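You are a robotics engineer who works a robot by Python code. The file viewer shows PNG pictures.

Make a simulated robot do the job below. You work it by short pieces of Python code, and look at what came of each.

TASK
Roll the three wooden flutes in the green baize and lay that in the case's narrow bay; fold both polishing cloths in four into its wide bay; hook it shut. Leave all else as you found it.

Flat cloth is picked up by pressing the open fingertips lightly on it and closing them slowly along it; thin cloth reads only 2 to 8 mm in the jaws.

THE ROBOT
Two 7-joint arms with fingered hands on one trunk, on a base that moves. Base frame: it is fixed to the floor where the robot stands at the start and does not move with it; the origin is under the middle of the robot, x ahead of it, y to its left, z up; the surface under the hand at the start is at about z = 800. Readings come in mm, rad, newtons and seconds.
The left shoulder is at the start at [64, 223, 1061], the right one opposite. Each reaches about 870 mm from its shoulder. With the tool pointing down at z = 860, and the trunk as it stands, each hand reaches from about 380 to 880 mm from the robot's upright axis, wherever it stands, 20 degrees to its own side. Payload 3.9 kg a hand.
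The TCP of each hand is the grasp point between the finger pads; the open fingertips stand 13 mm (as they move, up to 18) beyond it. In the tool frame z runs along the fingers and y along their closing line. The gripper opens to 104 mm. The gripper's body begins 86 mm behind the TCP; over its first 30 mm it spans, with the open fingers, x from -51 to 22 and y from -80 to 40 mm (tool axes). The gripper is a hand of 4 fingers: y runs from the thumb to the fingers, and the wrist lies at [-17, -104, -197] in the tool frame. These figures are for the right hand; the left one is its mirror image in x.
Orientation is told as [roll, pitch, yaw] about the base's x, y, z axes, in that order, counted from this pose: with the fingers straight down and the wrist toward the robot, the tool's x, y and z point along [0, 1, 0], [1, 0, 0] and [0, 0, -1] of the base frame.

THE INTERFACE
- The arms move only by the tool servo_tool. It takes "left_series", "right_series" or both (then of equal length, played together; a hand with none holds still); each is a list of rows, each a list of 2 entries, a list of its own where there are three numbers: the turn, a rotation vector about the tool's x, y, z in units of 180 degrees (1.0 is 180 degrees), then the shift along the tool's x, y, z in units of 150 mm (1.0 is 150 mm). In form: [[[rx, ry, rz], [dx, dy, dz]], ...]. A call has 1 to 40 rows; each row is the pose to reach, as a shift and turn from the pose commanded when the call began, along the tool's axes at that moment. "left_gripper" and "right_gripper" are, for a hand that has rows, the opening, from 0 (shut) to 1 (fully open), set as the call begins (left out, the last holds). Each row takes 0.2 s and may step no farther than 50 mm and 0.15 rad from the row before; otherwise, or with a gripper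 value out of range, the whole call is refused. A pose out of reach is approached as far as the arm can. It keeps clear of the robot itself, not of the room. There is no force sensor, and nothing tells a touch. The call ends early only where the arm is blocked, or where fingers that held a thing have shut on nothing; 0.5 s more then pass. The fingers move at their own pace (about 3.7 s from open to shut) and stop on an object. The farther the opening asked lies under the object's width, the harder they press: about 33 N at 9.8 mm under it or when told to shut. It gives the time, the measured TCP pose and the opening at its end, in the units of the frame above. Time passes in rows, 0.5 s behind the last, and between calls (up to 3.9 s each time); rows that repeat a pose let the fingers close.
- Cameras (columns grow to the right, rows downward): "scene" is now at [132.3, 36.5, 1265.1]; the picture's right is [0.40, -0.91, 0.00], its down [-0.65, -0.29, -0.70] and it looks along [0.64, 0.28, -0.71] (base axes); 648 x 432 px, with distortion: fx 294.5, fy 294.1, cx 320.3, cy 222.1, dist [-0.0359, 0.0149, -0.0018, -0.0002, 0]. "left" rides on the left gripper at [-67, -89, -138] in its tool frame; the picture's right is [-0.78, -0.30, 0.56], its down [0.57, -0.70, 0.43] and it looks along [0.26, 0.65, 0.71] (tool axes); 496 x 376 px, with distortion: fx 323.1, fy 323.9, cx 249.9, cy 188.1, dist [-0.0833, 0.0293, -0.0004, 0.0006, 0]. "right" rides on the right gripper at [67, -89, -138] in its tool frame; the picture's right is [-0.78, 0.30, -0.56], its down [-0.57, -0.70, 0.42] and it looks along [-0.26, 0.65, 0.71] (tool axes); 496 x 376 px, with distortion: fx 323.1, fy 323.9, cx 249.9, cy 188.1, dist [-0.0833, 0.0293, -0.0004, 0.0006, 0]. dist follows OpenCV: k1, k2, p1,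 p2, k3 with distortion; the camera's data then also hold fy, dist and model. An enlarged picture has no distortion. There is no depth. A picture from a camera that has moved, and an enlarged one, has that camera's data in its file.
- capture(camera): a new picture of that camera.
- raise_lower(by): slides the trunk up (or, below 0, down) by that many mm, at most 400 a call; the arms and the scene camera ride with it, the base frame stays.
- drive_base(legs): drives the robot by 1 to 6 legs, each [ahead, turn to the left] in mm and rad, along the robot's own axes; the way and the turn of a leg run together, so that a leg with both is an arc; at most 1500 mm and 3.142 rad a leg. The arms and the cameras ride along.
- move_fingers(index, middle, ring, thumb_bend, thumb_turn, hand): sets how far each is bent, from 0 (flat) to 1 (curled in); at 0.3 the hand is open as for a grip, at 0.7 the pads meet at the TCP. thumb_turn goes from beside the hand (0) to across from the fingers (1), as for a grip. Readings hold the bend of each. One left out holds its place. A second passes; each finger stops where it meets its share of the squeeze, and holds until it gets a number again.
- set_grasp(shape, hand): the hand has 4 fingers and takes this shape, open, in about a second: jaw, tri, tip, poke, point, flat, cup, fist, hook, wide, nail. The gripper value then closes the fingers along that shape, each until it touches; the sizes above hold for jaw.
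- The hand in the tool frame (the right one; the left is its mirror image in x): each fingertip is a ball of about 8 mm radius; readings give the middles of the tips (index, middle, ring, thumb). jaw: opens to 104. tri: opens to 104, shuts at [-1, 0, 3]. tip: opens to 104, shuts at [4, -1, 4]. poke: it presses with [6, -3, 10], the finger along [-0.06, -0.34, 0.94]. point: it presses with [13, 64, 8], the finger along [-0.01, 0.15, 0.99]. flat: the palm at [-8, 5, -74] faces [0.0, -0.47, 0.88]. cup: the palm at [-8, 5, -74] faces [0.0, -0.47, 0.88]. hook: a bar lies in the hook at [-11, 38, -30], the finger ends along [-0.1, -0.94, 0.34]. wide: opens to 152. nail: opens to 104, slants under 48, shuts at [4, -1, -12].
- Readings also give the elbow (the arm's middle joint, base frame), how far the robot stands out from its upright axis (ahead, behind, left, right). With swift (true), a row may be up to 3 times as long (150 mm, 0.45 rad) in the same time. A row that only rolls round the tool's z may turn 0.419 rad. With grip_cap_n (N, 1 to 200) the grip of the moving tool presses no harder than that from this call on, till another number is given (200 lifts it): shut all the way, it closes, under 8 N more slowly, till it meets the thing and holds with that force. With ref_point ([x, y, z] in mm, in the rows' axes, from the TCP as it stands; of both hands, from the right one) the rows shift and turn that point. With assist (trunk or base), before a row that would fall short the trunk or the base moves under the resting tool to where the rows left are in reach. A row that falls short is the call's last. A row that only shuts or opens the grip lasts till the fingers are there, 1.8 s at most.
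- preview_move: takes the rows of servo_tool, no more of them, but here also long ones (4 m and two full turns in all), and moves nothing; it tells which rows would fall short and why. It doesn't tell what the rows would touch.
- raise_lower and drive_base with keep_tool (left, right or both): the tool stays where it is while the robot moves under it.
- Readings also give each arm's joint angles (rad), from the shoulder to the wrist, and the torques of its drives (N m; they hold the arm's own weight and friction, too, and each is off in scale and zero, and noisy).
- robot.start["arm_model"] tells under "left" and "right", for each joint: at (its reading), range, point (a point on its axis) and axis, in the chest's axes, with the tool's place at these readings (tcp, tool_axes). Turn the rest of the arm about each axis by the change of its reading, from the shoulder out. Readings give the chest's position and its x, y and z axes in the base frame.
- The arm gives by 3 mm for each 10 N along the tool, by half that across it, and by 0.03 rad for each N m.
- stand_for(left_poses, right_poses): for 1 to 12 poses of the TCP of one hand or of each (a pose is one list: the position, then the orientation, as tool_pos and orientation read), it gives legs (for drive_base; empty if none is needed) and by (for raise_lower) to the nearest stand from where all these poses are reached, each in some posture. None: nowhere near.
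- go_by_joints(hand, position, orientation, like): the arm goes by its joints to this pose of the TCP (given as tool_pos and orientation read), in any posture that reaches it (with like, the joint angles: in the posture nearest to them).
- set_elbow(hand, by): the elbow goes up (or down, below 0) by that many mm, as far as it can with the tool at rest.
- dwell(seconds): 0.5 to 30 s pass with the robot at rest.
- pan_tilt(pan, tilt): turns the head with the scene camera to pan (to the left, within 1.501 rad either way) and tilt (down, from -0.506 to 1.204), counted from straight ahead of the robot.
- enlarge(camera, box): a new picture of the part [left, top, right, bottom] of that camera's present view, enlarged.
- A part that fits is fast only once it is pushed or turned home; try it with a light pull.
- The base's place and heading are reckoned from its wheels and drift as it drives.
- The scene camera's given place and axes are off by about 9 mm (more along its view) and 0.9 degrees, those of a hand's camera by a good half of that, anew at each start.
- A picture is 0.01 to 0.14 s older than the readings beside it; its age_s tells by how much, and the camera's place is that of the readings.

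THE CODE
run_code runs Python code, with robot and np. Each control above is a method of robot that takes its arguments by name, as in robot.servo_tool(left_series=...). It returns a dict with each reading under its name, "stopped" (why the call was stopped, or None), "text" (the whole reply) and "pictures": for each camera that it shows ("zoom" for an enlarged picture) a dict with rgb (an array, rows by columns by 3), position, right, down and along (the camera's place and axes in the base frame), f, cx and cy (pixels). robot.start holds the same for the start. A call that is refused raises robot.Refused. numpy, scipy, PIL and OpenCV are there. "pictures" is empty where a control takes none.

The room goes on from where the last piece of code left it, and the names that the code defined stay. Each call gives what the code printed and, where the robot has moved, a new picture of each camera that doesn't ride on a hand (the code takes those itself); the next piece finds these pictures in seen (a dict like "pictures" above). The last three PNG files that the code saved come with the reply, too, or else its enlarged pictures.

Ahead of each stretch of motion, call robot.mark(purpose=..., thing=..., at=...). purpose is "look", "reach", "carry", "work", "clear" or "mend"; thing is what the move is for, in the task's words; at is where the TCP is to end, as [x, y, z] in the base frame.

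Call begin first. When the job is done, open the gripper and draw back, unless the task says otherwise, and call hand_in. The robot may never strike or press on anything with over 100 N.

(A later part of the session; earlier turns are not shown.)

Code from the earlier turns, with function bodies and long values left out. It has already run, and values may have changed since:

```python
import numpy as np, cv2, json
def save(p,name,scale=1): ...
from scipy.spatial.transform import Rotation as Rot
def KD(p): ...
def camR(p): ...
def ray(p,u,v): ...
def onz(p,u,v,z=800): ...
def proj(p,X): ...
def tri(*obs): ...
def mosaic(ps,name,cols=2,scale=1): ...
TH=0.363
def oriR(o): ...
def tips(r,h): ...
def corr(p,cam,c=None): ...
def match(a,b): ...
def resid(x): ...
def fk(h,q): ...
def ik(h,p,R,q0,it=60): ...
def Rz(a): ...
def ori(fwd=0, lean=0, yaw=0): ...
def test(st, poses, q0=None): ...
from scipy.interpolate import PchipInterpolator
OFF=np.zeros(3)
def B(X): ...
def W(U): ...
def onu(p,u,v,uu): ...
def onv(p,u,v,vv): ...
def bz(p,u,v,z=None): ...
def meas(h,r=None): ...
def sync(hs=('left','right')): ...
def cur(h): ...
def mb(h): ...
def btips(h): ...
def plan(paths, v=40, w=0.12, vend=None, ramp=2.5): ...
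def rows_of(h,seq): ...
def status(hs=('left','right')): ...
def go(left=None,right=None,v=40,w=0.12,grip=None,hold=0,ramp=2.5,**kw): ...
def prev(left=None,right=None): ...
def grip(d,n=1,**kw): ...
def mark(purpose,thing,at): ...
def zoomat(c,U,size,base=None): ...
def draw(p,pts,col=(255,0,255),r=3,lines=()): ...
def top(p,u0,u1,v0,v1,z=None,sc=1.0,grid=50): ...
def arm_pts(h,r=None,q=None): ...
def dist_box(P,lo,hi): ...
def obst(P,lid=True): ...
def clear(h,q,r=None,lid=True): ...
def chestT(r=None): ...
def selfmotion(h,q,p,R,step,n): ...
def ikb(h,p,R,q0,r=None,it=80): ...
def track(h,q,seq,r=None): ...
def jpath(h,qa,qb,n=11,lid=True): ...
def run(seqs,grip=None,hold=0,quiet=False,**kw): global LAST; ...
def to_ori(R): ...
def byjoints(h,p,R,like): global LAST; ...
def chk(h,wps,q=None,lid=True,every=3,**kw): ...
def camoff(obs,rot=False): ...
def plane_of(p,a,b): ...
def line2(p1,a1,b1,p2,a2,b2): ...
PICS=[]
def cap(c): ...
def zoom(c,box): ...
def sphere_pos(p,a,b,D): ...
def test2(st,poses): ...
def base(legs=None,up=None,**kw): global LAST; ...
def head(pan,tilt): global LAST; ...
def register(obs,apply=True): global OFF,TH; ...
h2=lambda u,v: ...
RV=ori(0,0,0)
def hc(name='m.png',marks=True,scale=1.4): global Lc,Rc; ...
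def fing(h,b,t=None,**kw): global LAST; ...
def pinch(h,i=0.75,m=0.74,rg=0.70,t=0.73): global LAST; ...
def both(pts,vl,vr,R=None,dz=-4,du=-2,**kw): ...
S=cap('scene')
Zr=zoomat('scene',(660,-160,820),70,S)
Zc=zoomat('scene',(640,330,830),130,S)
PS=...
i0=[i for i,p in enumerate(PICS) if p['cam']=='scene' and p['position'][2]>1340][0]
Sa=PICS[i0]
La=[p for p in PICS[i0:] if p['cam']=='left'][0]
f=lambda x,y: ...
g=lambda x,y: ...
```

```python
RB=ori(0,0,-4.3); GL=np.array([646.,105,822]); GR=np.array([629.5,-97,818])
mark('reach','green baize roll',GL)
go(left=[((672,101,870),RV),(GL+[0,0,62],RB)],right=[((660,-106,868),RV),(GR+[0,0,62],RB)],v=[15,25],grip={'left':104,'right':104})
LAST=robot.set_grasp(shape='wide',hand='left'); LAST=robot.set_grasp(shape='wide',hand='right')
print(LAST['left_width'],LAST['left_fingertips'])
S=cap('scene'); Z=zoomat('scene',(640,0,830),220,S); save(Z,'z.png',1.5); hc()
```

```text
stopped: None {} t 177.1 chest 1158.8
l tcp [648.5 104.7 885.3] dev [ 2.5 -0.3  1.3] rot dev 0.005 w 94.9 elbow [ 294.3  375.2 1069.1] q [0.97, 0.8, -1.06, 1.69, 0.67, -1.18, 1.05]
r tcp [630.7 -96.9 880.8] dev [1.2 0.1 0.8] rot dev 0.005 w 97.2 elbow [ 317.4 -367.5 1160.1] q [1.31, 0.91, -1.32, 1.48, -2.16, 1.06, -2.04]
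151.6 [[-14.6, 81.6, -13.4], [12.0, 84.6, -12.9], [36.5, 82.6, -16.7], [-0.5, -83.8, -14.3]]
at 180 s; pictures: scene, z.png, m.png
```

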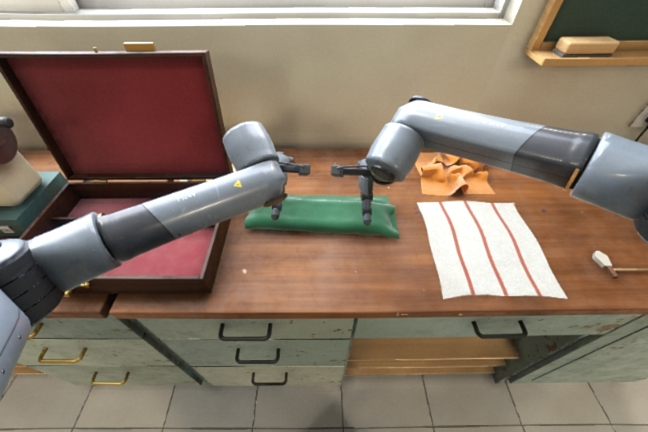

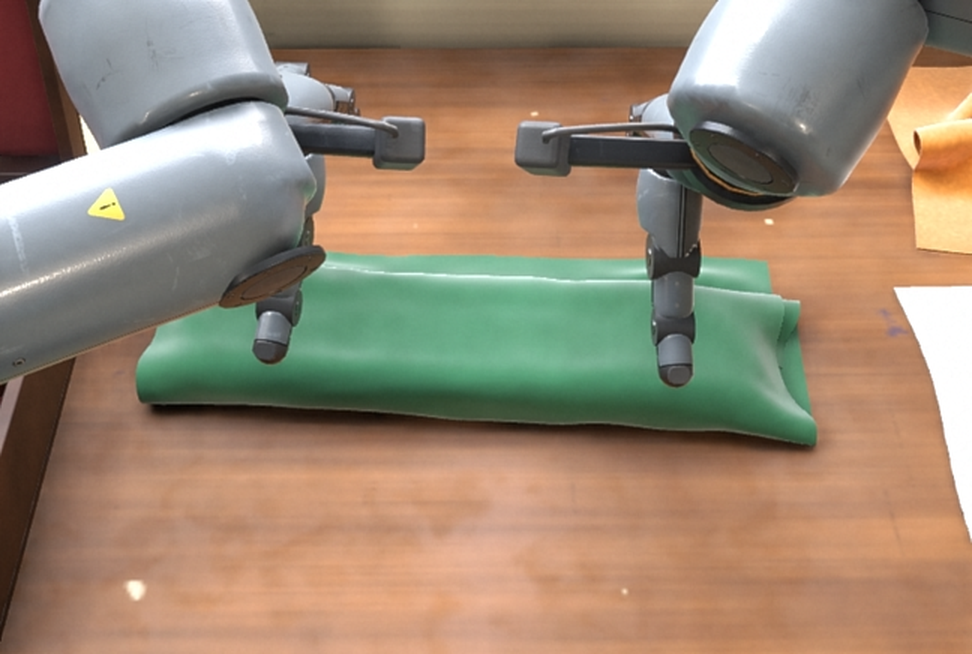

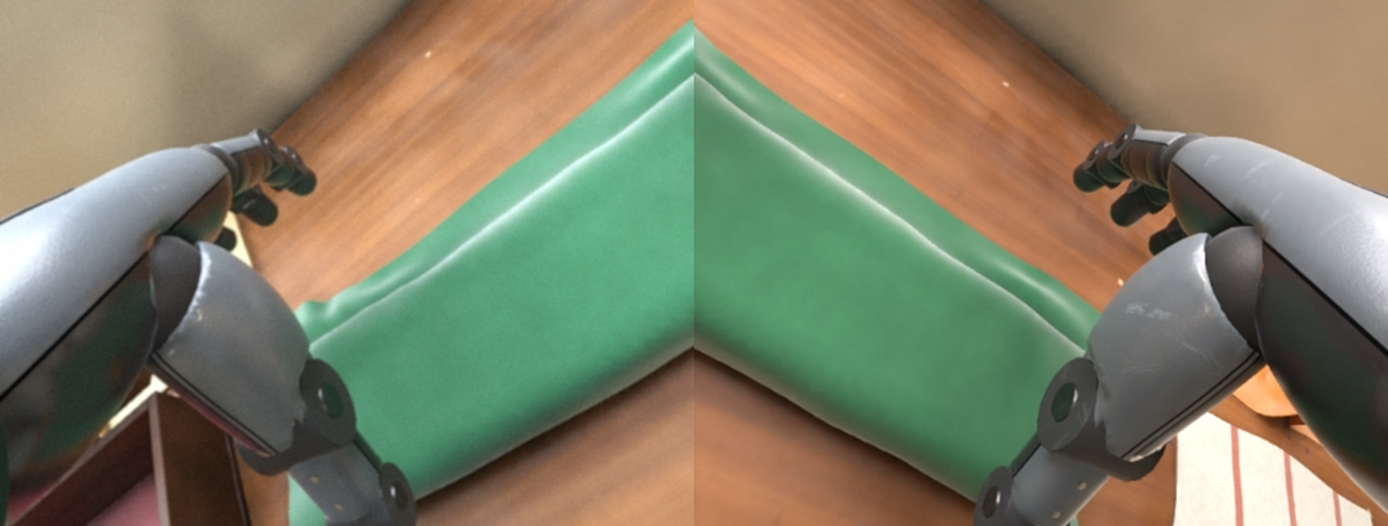

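```python
wd=lambda x:x*104/152
go(left=[(GL,RB)],right=[(GR,RB)],v=14,grip={'left':wd(120),'right':wd(120)})
print(LAST['left_fingertips'],LAST['right_fingertips']); print(btips('left'),btips('right'))
S=cap('scene'); Z=zoomat('scene',(640,0,830),220,S); save(Z,'z.png',1.5); hc()
```

```text
stopped: None {} t 181.5 chest 1158.7
l tcp [649.1 104.6 824.2] dev [ 3.1 -0.4  2.2] rot dev 0.002 w 118.9 elbow [ 289.5  367.2 1047.1] q [0.91, 0.75, -1.13, 1.59, 0.58, -1.07, 1.09]
r tcp [630.1 -96.8 817.6] dev [ 0.6  0.2 -0.4] rot dev 0.004 w 118.4 elbow [ 320.4 -356.7 1132.1] q [1.24, 0.84, -1.37, 1.41, -2.25, 0.98, -1.99]
[[-12.1, 67.1, -2.8], [11.3, 67.5, -0.6], [36.6, 68.3, -4.5], [-0.3, -67.8, -3.2]] [[12.6, 67.1, -2.0], [-11.3, 68.6, -1.0], [-36.0, 67.9, -4.7], [0.6, -68.9, -2.8]]
[[715.   87.4 827.1]
 [717.2 110.7 824.9]
 [719.9 135.9 828.8]
 [581.4 109.5 827.3]] [[ 697.9  -89.2  819.7]
 [ 697.6 -113.2  818.6]
 [ 695.1 -137.7  822.2]
 [ 561.4  -91.2  820.4]]
at 181 s; pictures: scene, z.png, m.png
```

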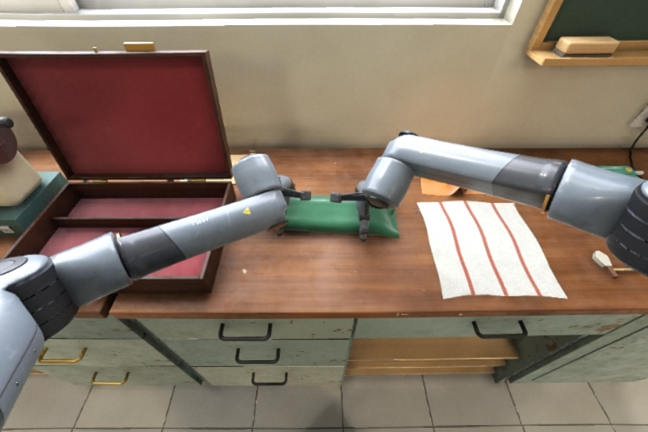

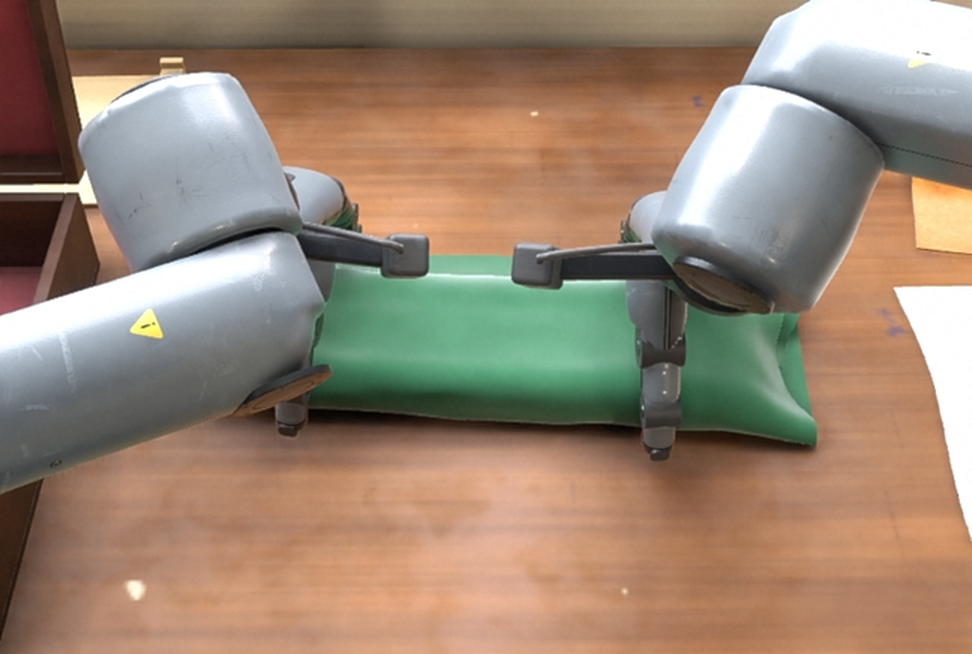

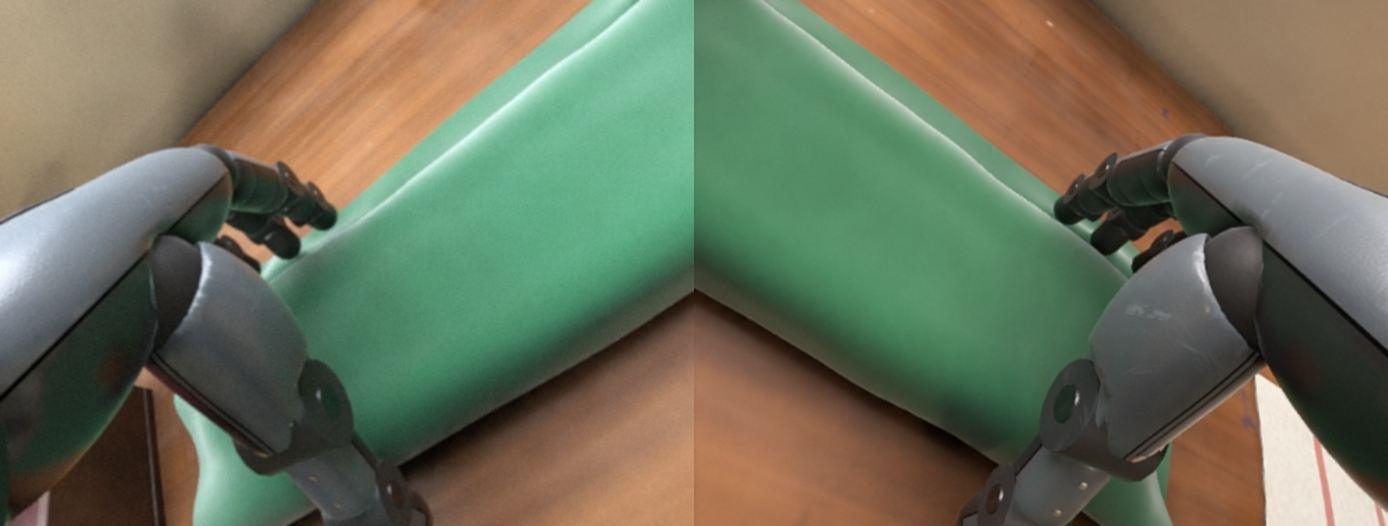

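```python
sync()
GL=np.array([646.5,105,821]); GR=np.array([629.5,-97,817])
mark('work','green baize roll',GL)
run({'left':[(GL,RB)]*9,'right':[(GR,RB)]*9},{'left':wd(50),'right':wd(50)},grip_cap_n=22)
print(LAST['left_fingertips'],LAST['right_fingertips'])
S=cap('scene'); Z=zoomat('scene',(640,0,830),220,S); save(Z,'z.png',1.5); hc()
```

```text
stopped: None {} t 184.5 chest 1158.6
l tcp [646.4 104.6 820. ] dev [-0.1 -0.4 -1. ] rot dev 0.004 w 46.1 elbow [ 287.7  368.2 1045. ] q [0.9, 0.75, -1.13, 1.6, 0.57, -1.06, 1.09]
r tcp [629.2 -96.8 817.2] dev [-0.3  0.2  0.2] rot dev 0.005 w 47.2 elbow [ 320.8 -355.7 1132.1] q [1.24, 0.83, -1.37, 1.41, -2.26, 0.99, -1.99]
[[-9.0, 29.4, 4.2], [11.5, 27.7, 3.2], [32.4, 31.8, 0.1], [0.4, -36.2, 3.0]] [[9.4, 29.3, 3.8], [-11.5, 28.8, 3.8], [-31.9, 30.8, -0.5], [0.2, -36.9, 2.7]]
at 185 s; pictures: scene, z.png, m.png
```

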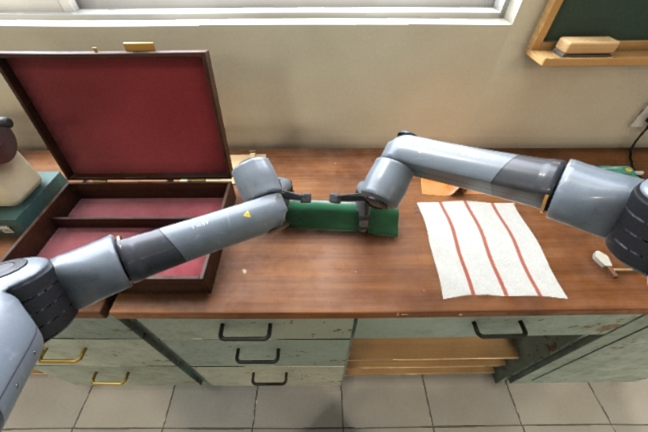

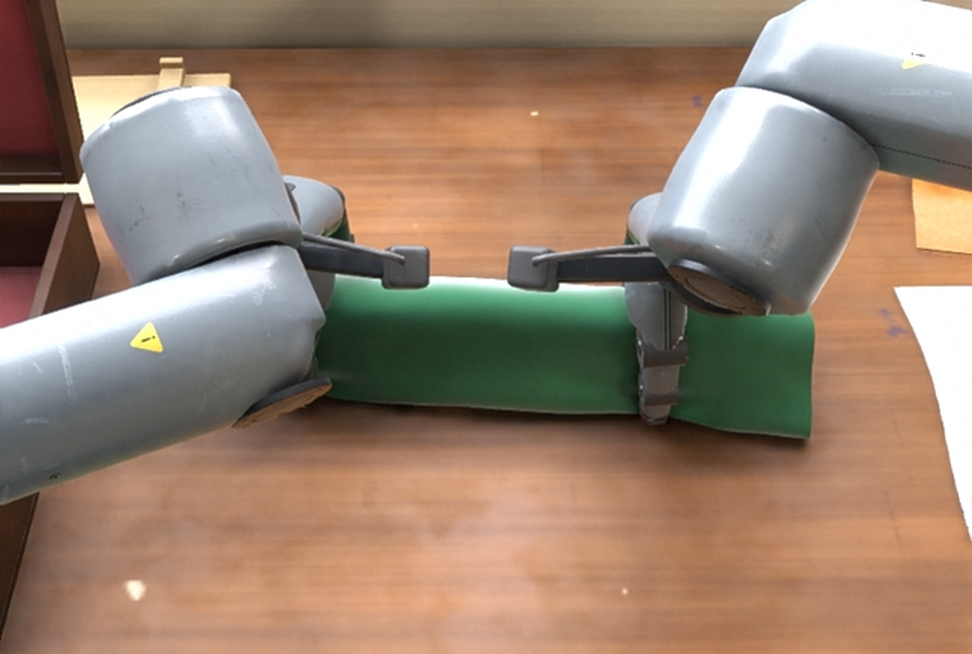

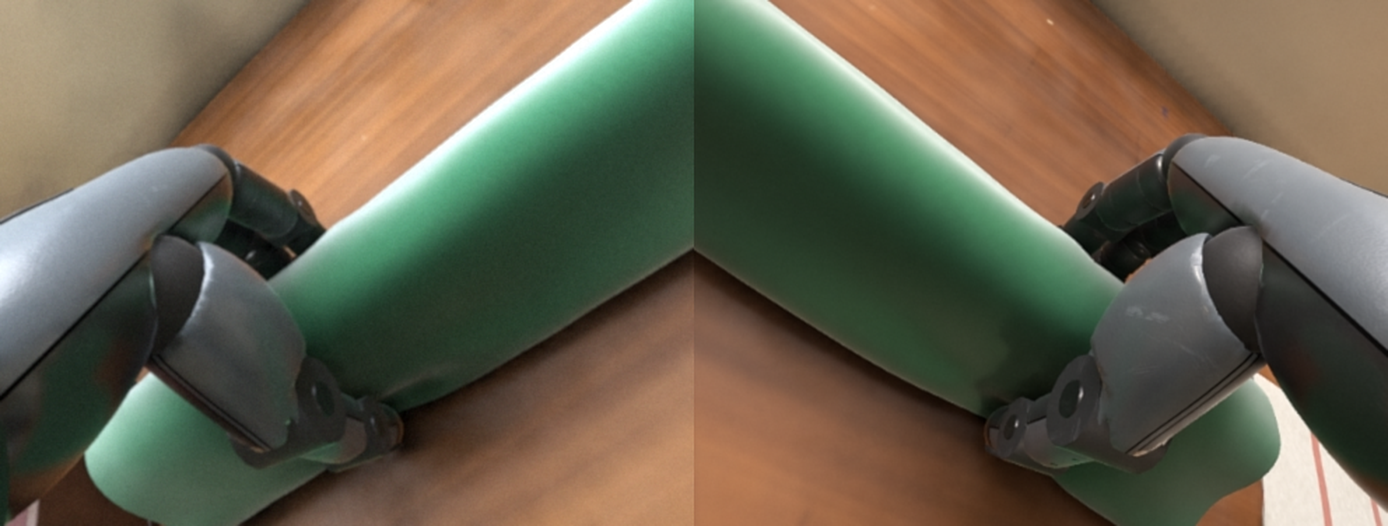

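```python
Ze=zoomat('scene',(630,-150,830),80,S); Ae=zoom('left',[20,220,226,376]); Be=zoom('right',[270,220,476,376])
grip({'left':wd(34),'right':wd(34)},4)
print(LAST['left_fingertips'],LAST['right_fingertips'])
S=cap('scene'); Z=zoomat('scene',(630,-150,830),80,S); mosaic([Ze,Z],'z.png'); hc()
```

```text
stopped: None {} t 186.0 chest 1158.6
l tcp [646.1 105.  820.8] dev [-0.4  0.  -0.2] rot dev 0.003 w 33.6 elbow [ 287.7  368.2 1045. ] q [0.9, 0.75, -1.13, 1.6, 0.57, -1.07, 1.1]
r tcp [629.3 -96.9 817.1] dev [-0.2  0.1  0.1] rot dev 0.006 w 33.2 elbow [ 320.8 -355.7 1132.1] q [1.24, 0.83, -1.37, 1.41, -2.26, 0.99, -1.98]
[[-9.0, 25.0, 4.4], [11.6, 20.5, 4.2], [32.1, 24.1, 0.1], [-0.4, -28.0, 1.9]] [[9.1, 24.7, 4.7], [-11.5, 20.0, 2.5], [-32.2, 24.3, 0.0], [-0.1, -28.3, 3.1]]
at 187 s; pictures: scene, z.png, m.png
```

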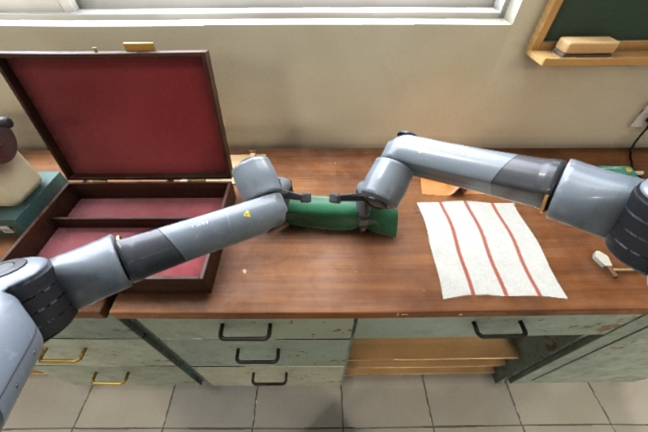

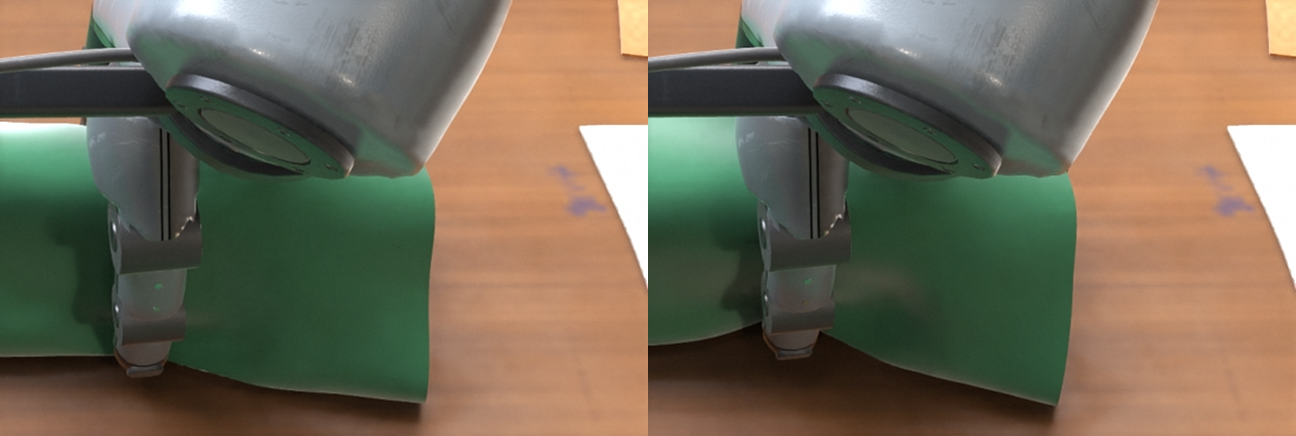

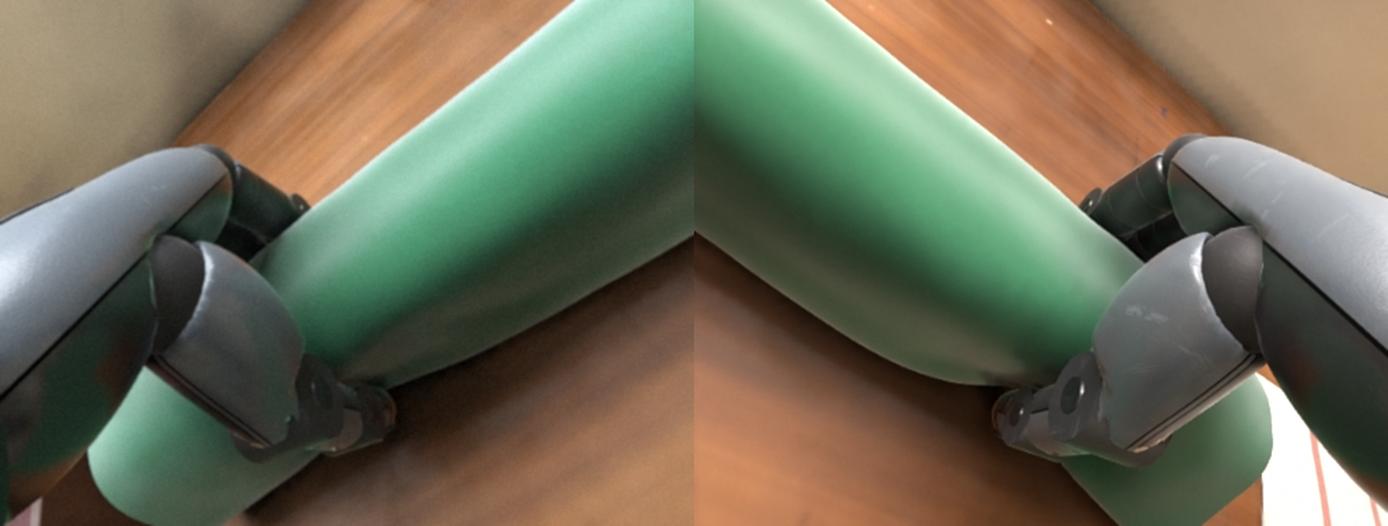

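```python
grip({'left':wd(20),'right':wd(20)},3)
print(LAST['left_fingertips'],LAST['right_fingertips'])
mark('carry','green baize roll',GL+[0,0,45])
go(left=[(GL+[0,0,45],RB)],right=[(GR+[0,0,45],RB)],v=10)
print(LAST['left_fingertips'],LAST['right_fingertips'])
S=cap('scene'); Z=zoomat('scene',(640,0,850),220,S); save(Z,'z.png',1.5); hc()
```

```text
stopped: None {} t 187.8 chest 1158.6
l tcp [646.1 104.9 820.7] dev [-0.4 -0.1 -0.3] rot dev 0.004 w 33.0 elbow [ 287.7  368.2 1045. ] q [0.9, 0.75, -1.13, 1.6, 0.57, -1.07, 1.1]
r tcp [629.4 -96.8 817.3] dev [-0.1  0.2  0.3] rot dev 0.007 w 30.7 elbow [ 321.1 -354.9 1131.8] q [1.24, 0.83, -1.37, 1.41, -2.26, 0.99, -1.98]
[[-9.1, 22.2, 3.6], [11.6, 20.5, 4.2], [30.5, 20.9, 0.4], [0.1, -25.2, 1.9]] [[8.5, 22.0, 3.9], [-10.9, 16.1, 1.4], [-30.5, 17.9, -0.2], [-0.1, -27.2, 1.0]]
stopped: None {} t 190.1 chest 1158.5
l tcp [646.8 105.2 865.8] dev [ 0.3  0.2 -0.2] rot dev 0.004 w 33.0 elbow [ 291.9  374.2 1061.1] q [0.95, 0.79, -1.08, 1.67, 0.64, -1.15, 1.07]
r tcp [630.  -96.4 863. ] dev [0.5 0.6 1. ] rot dev 0.008 w 30.4 elbow [ 319.2 -362.8 1153.9] q [1.3, 0.88, -1.34, 1.47, -2.19, 1.05, -2.02]
[[-9.4, 21.0, 3.6], [11.6, 20.5, 4.2], [30.5, 20.9, 0.4], [0.1, -25.2, 1.9]] [[8.5, 22.0, 3.9], [-10.9, 16.1, 1.4], [-30.9, 16.6, -0.3], [-0.1, -27.2, 1.0]]
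at 193 s; pictures: scene, z.png, m.png
```

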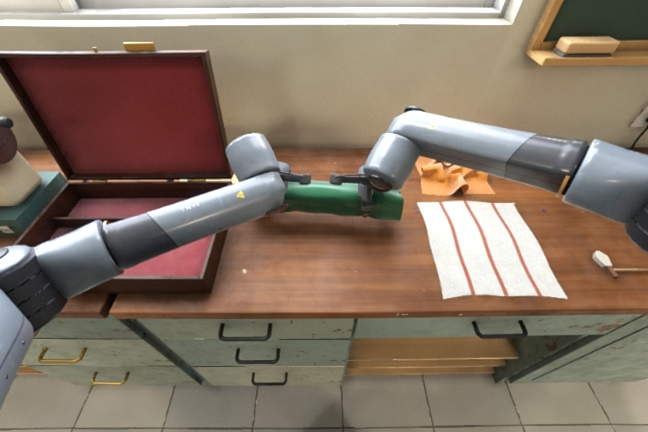

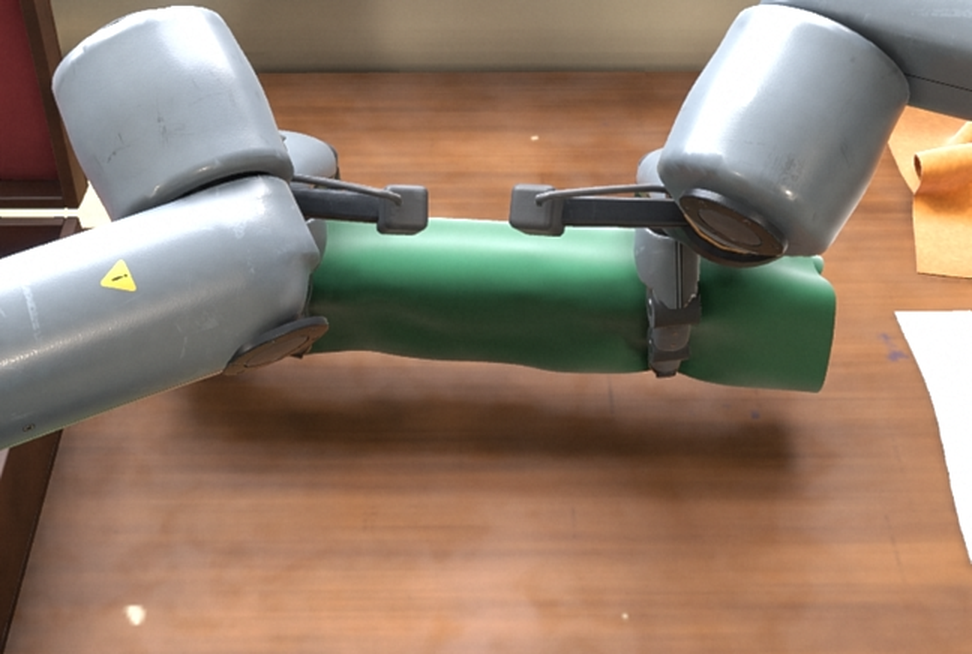

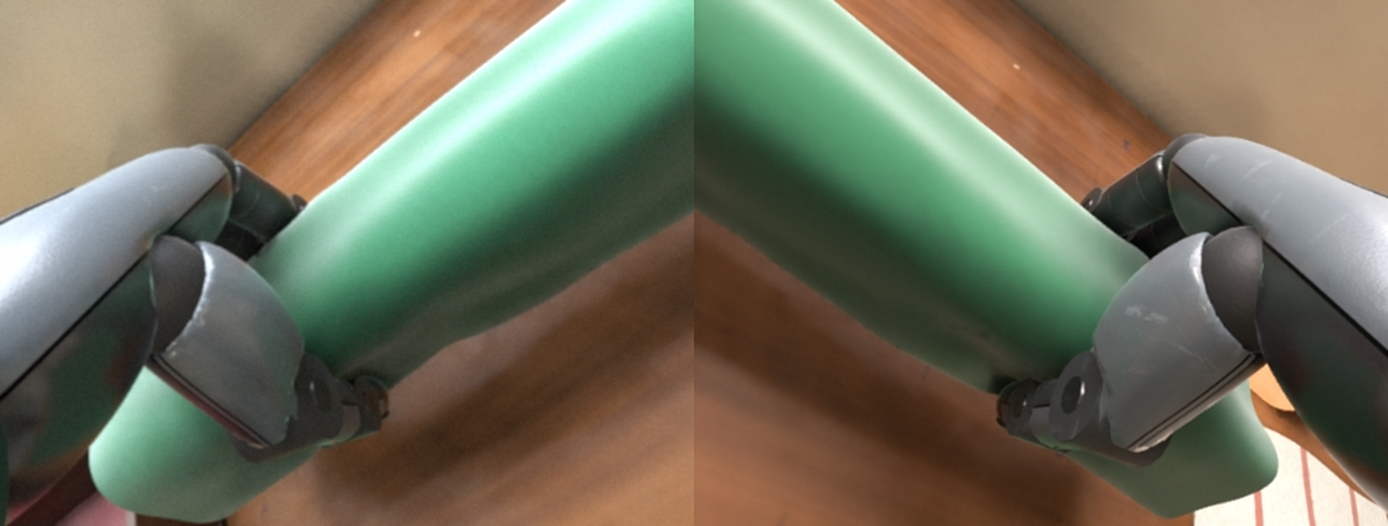

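```python
RV=ori(0,0,0)
mark('carry','green baize roll',(610,140,935))
go(left=[((635,110,905),ori(0,0,-3)),((610,140,935),RV)],right=[((622,-92.5,901),ori(0,0,-3)),((608.5,-62.7,931),RV)],v=20)
head(0.0,1.2)
S=cap('scene'); save(S,'s.png',2)
```

```text
stopped: None {} t 195.1 chest 1157.7
l tcp [609.5 140.4 934.9] dev [-0.5  0.4 -0.1] rot dev 0.007 w 33.0 elbow [ 271.   415.8 1090.9] q [0.94, 0.97, -0.98, 1.93, 0.73, -1.32, 1.14]
r tcp [608.5 -61.3 931.9] dev [-0.   1.4  0.9] rot dev 0.009 w 30.2 elbow [ 320.5 -362.4 1182.9] q [1.4, 0.91, -1.29, 1.57, -2.1, 1.16, -2.06]
at 198 s; pictures: scene, s.png
```

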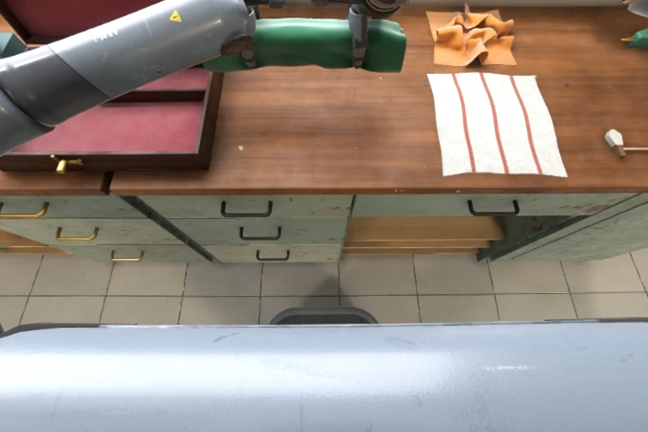

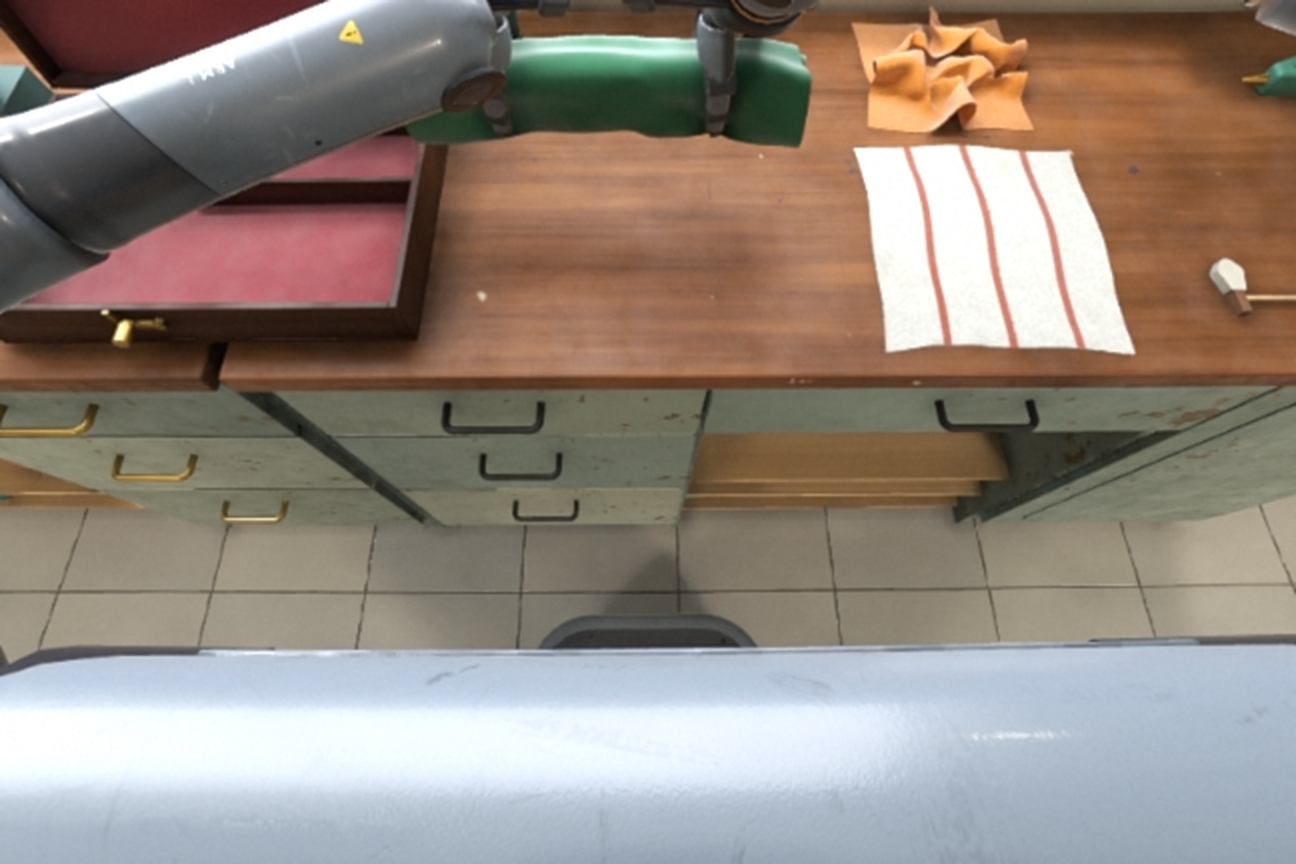

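```python
for z in (100,200,300): print(z,[bz(S,a/2,b/2,z) for a,b in [(648,615),(585,617),(555,630),(540,647),(757,646)]])
print('cabinet foot',bz(S,300,262,0),bz(S,300,262,100))
print('handle',[onu(S,547/2,519/2,u) for u in (370,390,410)],[onu(S,495/2,431/2,u) for u in (370,390)])
print('roll',onu(S,809/2,85/2,610),onu(S,410/2,130/2,610))
```

```text
100 [array([221.8,  -3.1, 100. ]), array([218.7, 123.6, 100. ]), array([193.7, 182.9, 100. ]), array([161.4, 211.2, 100. ]), array([ 160. , -218.2,  100. ])]
200 [array([212.6,  -1.9, 200. ]), array([209.8, 114.5, 200. ]), array([186.9, 168.9, 200. ]), array([157.2, 194.9, 200. ]), array([ 155.9, -199.4,  200. ])]
300 [array([203.5,  -0.7, 300. ]), array([200.9, 105.3, 300. ]), array([180., 155., 300.]), array([153. , 178.7, 300. ]), array([ 151.8, -180.6,  300. ])]
cabinet foot [434.7 103.6   0. ] [410.1  96.6 100. ]
handle [array([370. , 177.1, 303.1]), array([390. , 189.7, 224.5]), array([410. , 202.4, 146. ])] [array([370. , 176.1, 707.7]), array([390. , 188.7, 660.3])]
roll [ 610.  -145.6  948.9] [610.  235.9 903.8]
at 198 s; pictures: none, as the robot has not moved
```

```python
mark('carry','green baize roll',(560,420,935))
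base(legs=[[75,0.45]])
head(0.15,0.80)
status()
S=cap('scene'); save(S,'s.png',2); hc()
```

```text
None
robot [53.6 21.4] heading 0.443 chest 1157.8 [690.0, 240.0, 480.0, 430.0]
l tcp [565.1 410.  934.2] dev [ 0.2 -0.8  0. ] rot dev 0.005 w 30.4 elbow [ 141.9  516.2 1090.1] q [0.94, 0.97, -0.98, 1.93, 0.73, -1.32, 1.13]
r tcp [649.7 226.1 931.4] dev [-0.4 -1.2  0.1] rot dev 0.005 w 28.1 elbow [ 514.9 -167.5 1182.9] q [1.4, 0.91, -1.29, 1.57, -2.11, 1.16, -2.05]
at 208 s; pictures: scene, s.png, m.png
```

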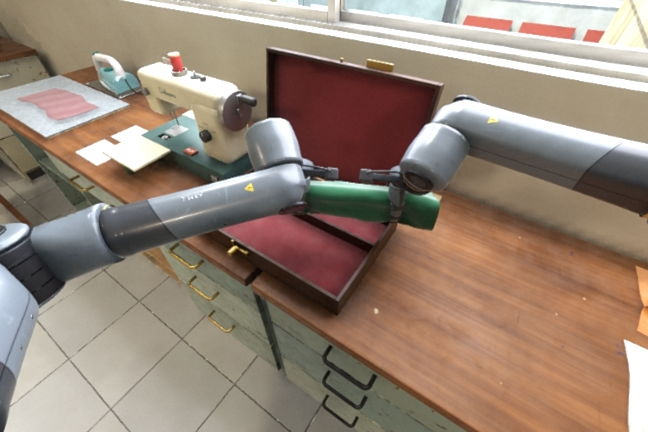

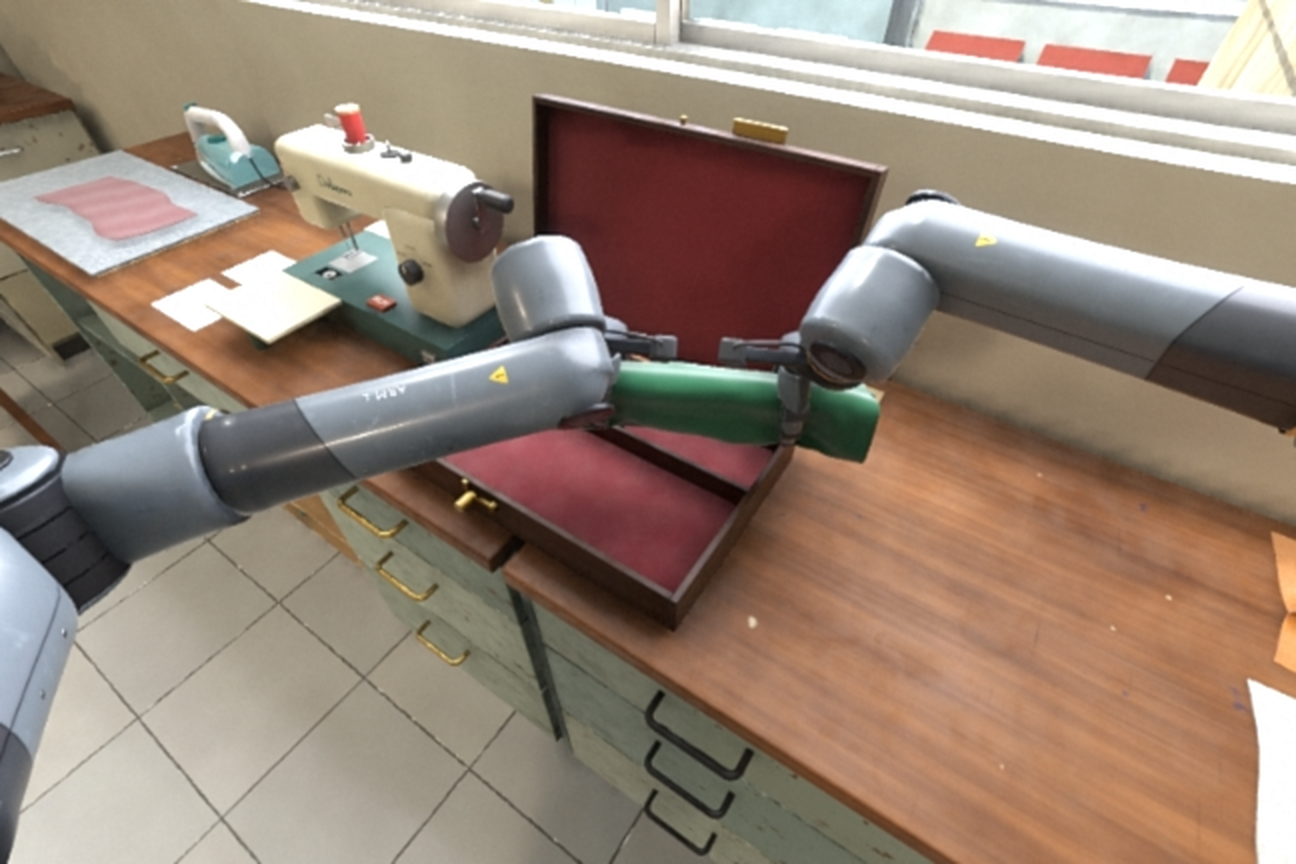

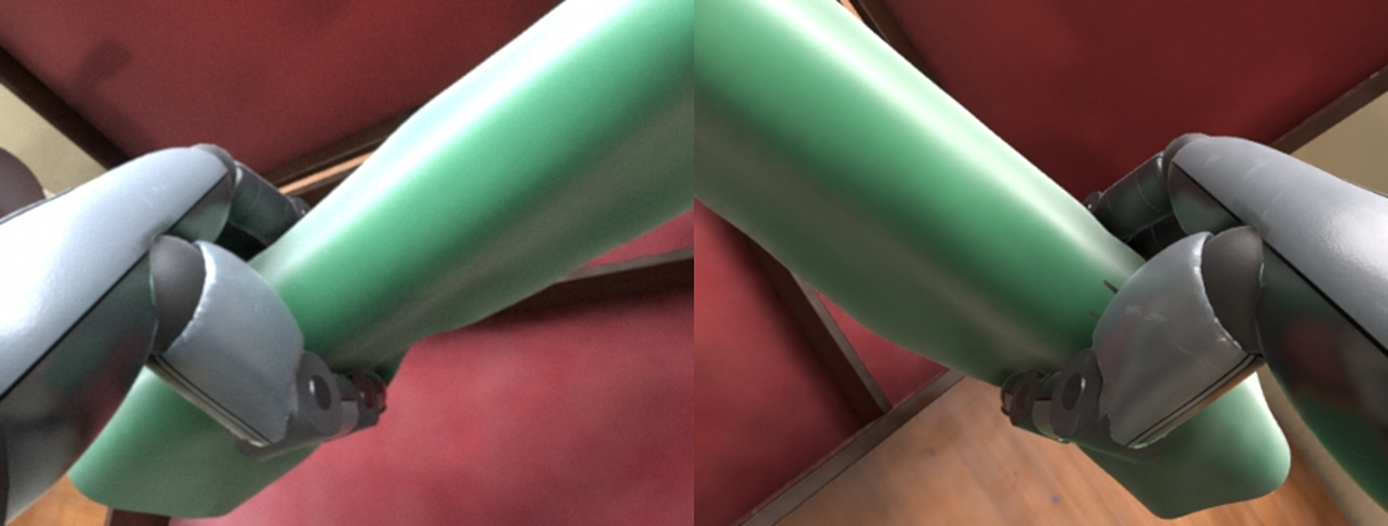

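```python
Zprev=[p for p in PICS if p['cam']=='scene' and p['f']>400][-1]
blob=bz(Zprev,136/1.5,615/1.5); print(blob)
FR_OLD=(0.363,np.zeros(3)); FR1=(TH,OFF.copy())
register([(S,*h2(1038,475),(880.4,-36.5)),(S,*h2(1247,679),(704.2,-251.9)),(S,*h2(1273,662),(739.4,-274.7)),(S,*h2(1271,532),(936.3,-283.1)),(S,*h2(674,629),(437.7,245.6)),(S,*h2(675,601),(437,244.5,854)),(S,*h2(752,622),blob[:2]),(S,*h2(1168,597),(764,-183.5))])
status()
def rayb(p,u,v,fr=None):
    th,off=fr or (TH,OFF); o,d=ray(p,u,v); return Rz(-th)@(o-off),Rz(-th)@d
def trib(*rs):
    A=np.zeros((3,3));b=np.zeros(3)
    for o,d in rs: M=np.eye(3)-np.outer(d,d);A+=M;b+=M@o
    X=np.linalg.solve(A,b); return X,[round(float(np.linalg.norm((np.eye(3)-np.outer(d,d))@(X-o))),1) for o,d in rs]
Zm=zoom('scene',[200,70,290,130]); Sold=[p for p in PICS if p['cam']=='scene' and p['f']<400][1]
Lz=zoom('left',[0,60,124,154])
mosaic([Zm,cv2.resize(Sold['rgb'][110:219,0:162],None,fx=4,fy=4,interpolation=cv2.INTER_CUBIC),Lz],'m.png')
```

```text
[489.3 179.7 797. ]
dTH -0.0169 OFF [-1.6  2.2  0. ] scale 0.9973 res [[-1.7, 0.7], [-0.9, -0.1], [-1.0, 0.7], [-1.1, -0.1], [1.3, -2.0], [0.8, 0.1], [0.6, 0.6], [2.0, 0.1]]
l tcp [559.2 417.2 934.2] dev [ 0.2 -0.8  0. ] rot dev 0.005 w 30.4 elbow [ 134.2  516.1 1090.1] q [0.94, 0.97, -0.98, 1.93, 0.73, -1.32, 1.13]
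r tcp [646.8 234.7 931.4] dev [-0.4 -1.2  0.1] rot dev 0.005 w 28.1 elbow [ 518.7 -161.2 1182.9] q [1.4, 0.91, -1.29, 1.57, -2.11, 1.16, -2.05]
at 213 s; pictures: m.png
```

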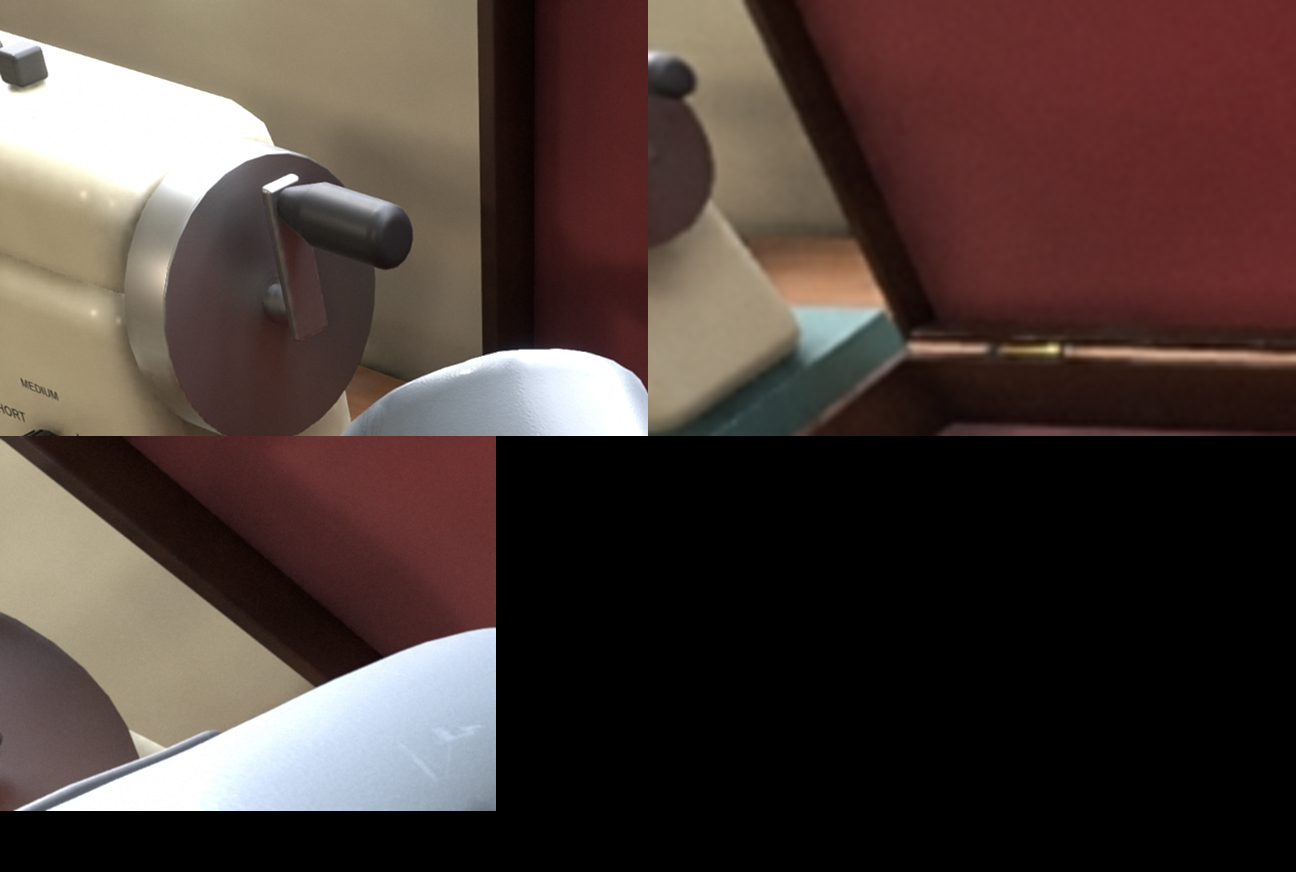

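```python
print('crank tip',trib(rayb(Zm,398,237),rayb(Sold,(686-648)/4,110+78/4,FR_OLD)))
print('hub',trib(rayb(Zm,272,300),rayb(Sold,(652-648)/4,110+160/4,FR_OLD),rayb(Lz,-8,742-436)))
def rigid(wps,n=4):
    # wps: list of (centre between the TCPs, yaw deg, pitch deg); returns rigid two-hand waypoints
    pl,Rl=cur('left'); pr,Rr=cur('right'); c0=(pl+pr)/2; d=pl-pr; y0=np.arctan2(-d[0],d[1])
    pit0=np.degrees(np.arcsin((Rz(-y0)@Rl[:,2])[0]))
    K=np.array([np.r_[c0,np.degrees(y0),pit0]]+[np.r_[c,y,p] for c,y,p in wps])
    s_=np.r_[0,np.cumsum(np.linalg.norm(np.diff(K*[1,1,1,3,3],axis=0),axis=1)+1e-6)]; f=PchipInterpolator(s_,K)
    ts=np.concatenate([np.linspace(a,b,n+1)[1:] for a,b in zip(s_[:-1],s_[1:])]); Lw=[];Rw=[]
    for k in f(ts):
        Rp=Rot.from_euler('y',-np.radians(k[4]-pit0)).as_matrix(); T=Rz(np.radians(k[3]))@Rp@Rz(-y0); T0=Rz(np.radians(k[3]))@Rz(-y0)
        Lw.append((k[:3]+T0@(pl-c0),T@Rl)); Rw.append((k[:3]+T0@(pr-c0),T@Rr))
    return Lw,Rw
Lw,Rw=rigid([((610,420,935),8,0),((625,455,915),0,0),((668,455,838),0,0)])
chk('left',Lw,every=3); chk('right',Rw,every=3)
prev(left=Lw,right=Rw)
```

```text
crank tip (array([ 689.9,  649.1, 1049.9]), [0.6, 0.6])
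hub (array([ 698.7,  724.2, 1001.9]), [6.5, 8.6, 2.3])
0 [562.9 433.2 935. ] [0.94, 0.99, -0.97, 1.89, 0.77, -1.27, 1.06] mg 0.62 el [ 131.2  519.6 1094.3] {'case': 189, 'bench': 246, 'wall': 424, 'lid': 234}
3 [603.4 533.1 934.1] [1.03, 0.98, -0.94, 1.48, 1.16, -0.99, 0.35] mg 1.02 el [ 146.6  518.1 1112.8] {'case': 188, 'bench': 245, 'wall': 384, 'lid': 194}
6 [660.8 556.2 853.4] [1.12, 0.66, -1.0, 0.91, 1.3, -0.84, -0.06] mg 0.87 el [ 222.7  464.4 1090.3] {'case': 107, 'bench': 164, 'wall': 326, 'lid': 123}
7 [668.  556.2 839.5] [1.14, 0.6, -1.0, 0.79, 1.33, -0.81, -0.12] mg 0.76 el [ 236.2  450.5 1087.8] {'case': 93, 'bench': 150, 'wall': 318, 'lid': 114}
0 [643.2 248.8 932.1] [1.42, 0.86, -1.3, 1.54, -2.12, 1.2, -2.0] mg 0.74 el [ 520.5 -144.1 1181.6] {'case': 189, 'bench': 243, 'wall': 306, 'lid': 140}
3 [621.9 332.6 930.9] [1.52, 0.47, -1.31, 1.19, -2.2, 1.43, -1.7] mg 0.58 el [ 500.5  -31.1 1175.9] {'case': 184, 'bench': 241, 'wall': 343, 'lid': 167}
6 [661.  353.8 850. ] [1.44, 0.25, -1.34, 0.79, -2.27, 1.28, -1.73] mg 0.59 el [ 472.4   16.9 1133.1] {'case': 103, 'bench': 160, 'wall': 306, 'lid': 118}
7 [668.  353.8 836.6] [1.43, 0.22, -1.34, 0.72, -2.28, 1.24, -1.75] mg 0.58 el [ 467.8   21.9 1126.1] {'case': 90, 'bench': 147, 'wall': 299, 'lid': 109}
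every row is in reach
left fingertips at the last pose, as now bent (base frame): [[467.0, 746.0, 837.0], [460.0, 764.0, 837.0], [454.0, 783.0, 840.0], [424.0, 739.0, 839.0]]
right fingertips at the last pose, as now bent (base frame): [[527.0, 569.0, 833.0], [533.0, 551.0, 833.0], [540.0, 533.0, 837.0], [491.0, 549.0, 834.0]]
at 217 s; pictures: scene
```

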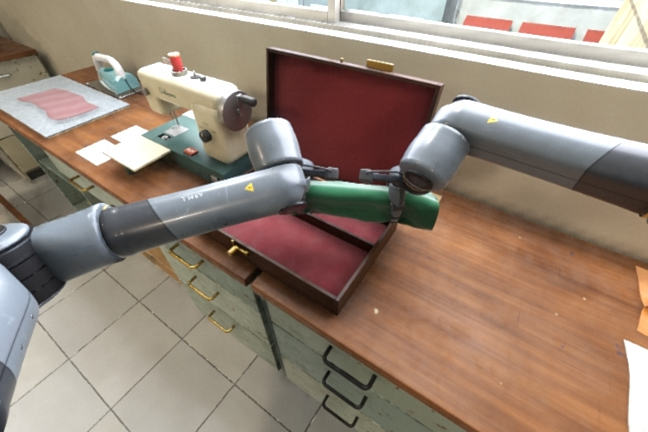

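```python
status()
S=cap('scene'); save(S,'s.png') if True else None
hc()
```

```text
l tcp [559.2 417.2 934.2] dev [ 0.2 -0.8  0. ] rot dev 0.005 w 30.4 elbow [ 134.2  516.1 1090.1] q [0.94, 0.97, -0.98, 1.93, 0.73, -1.32, 1.13]
r tcp [646.8 234.7 931.4] dev [-0.4 -1.2  0.1] rot dev 0.005 w 28.1 elbow [ 518.7 -161.2 1182.9] q [1.4, 0.91, -1.29, 1.57, -2.11, 1.16, -2.05]
at 223 s; pictures: s.png, m.png
```

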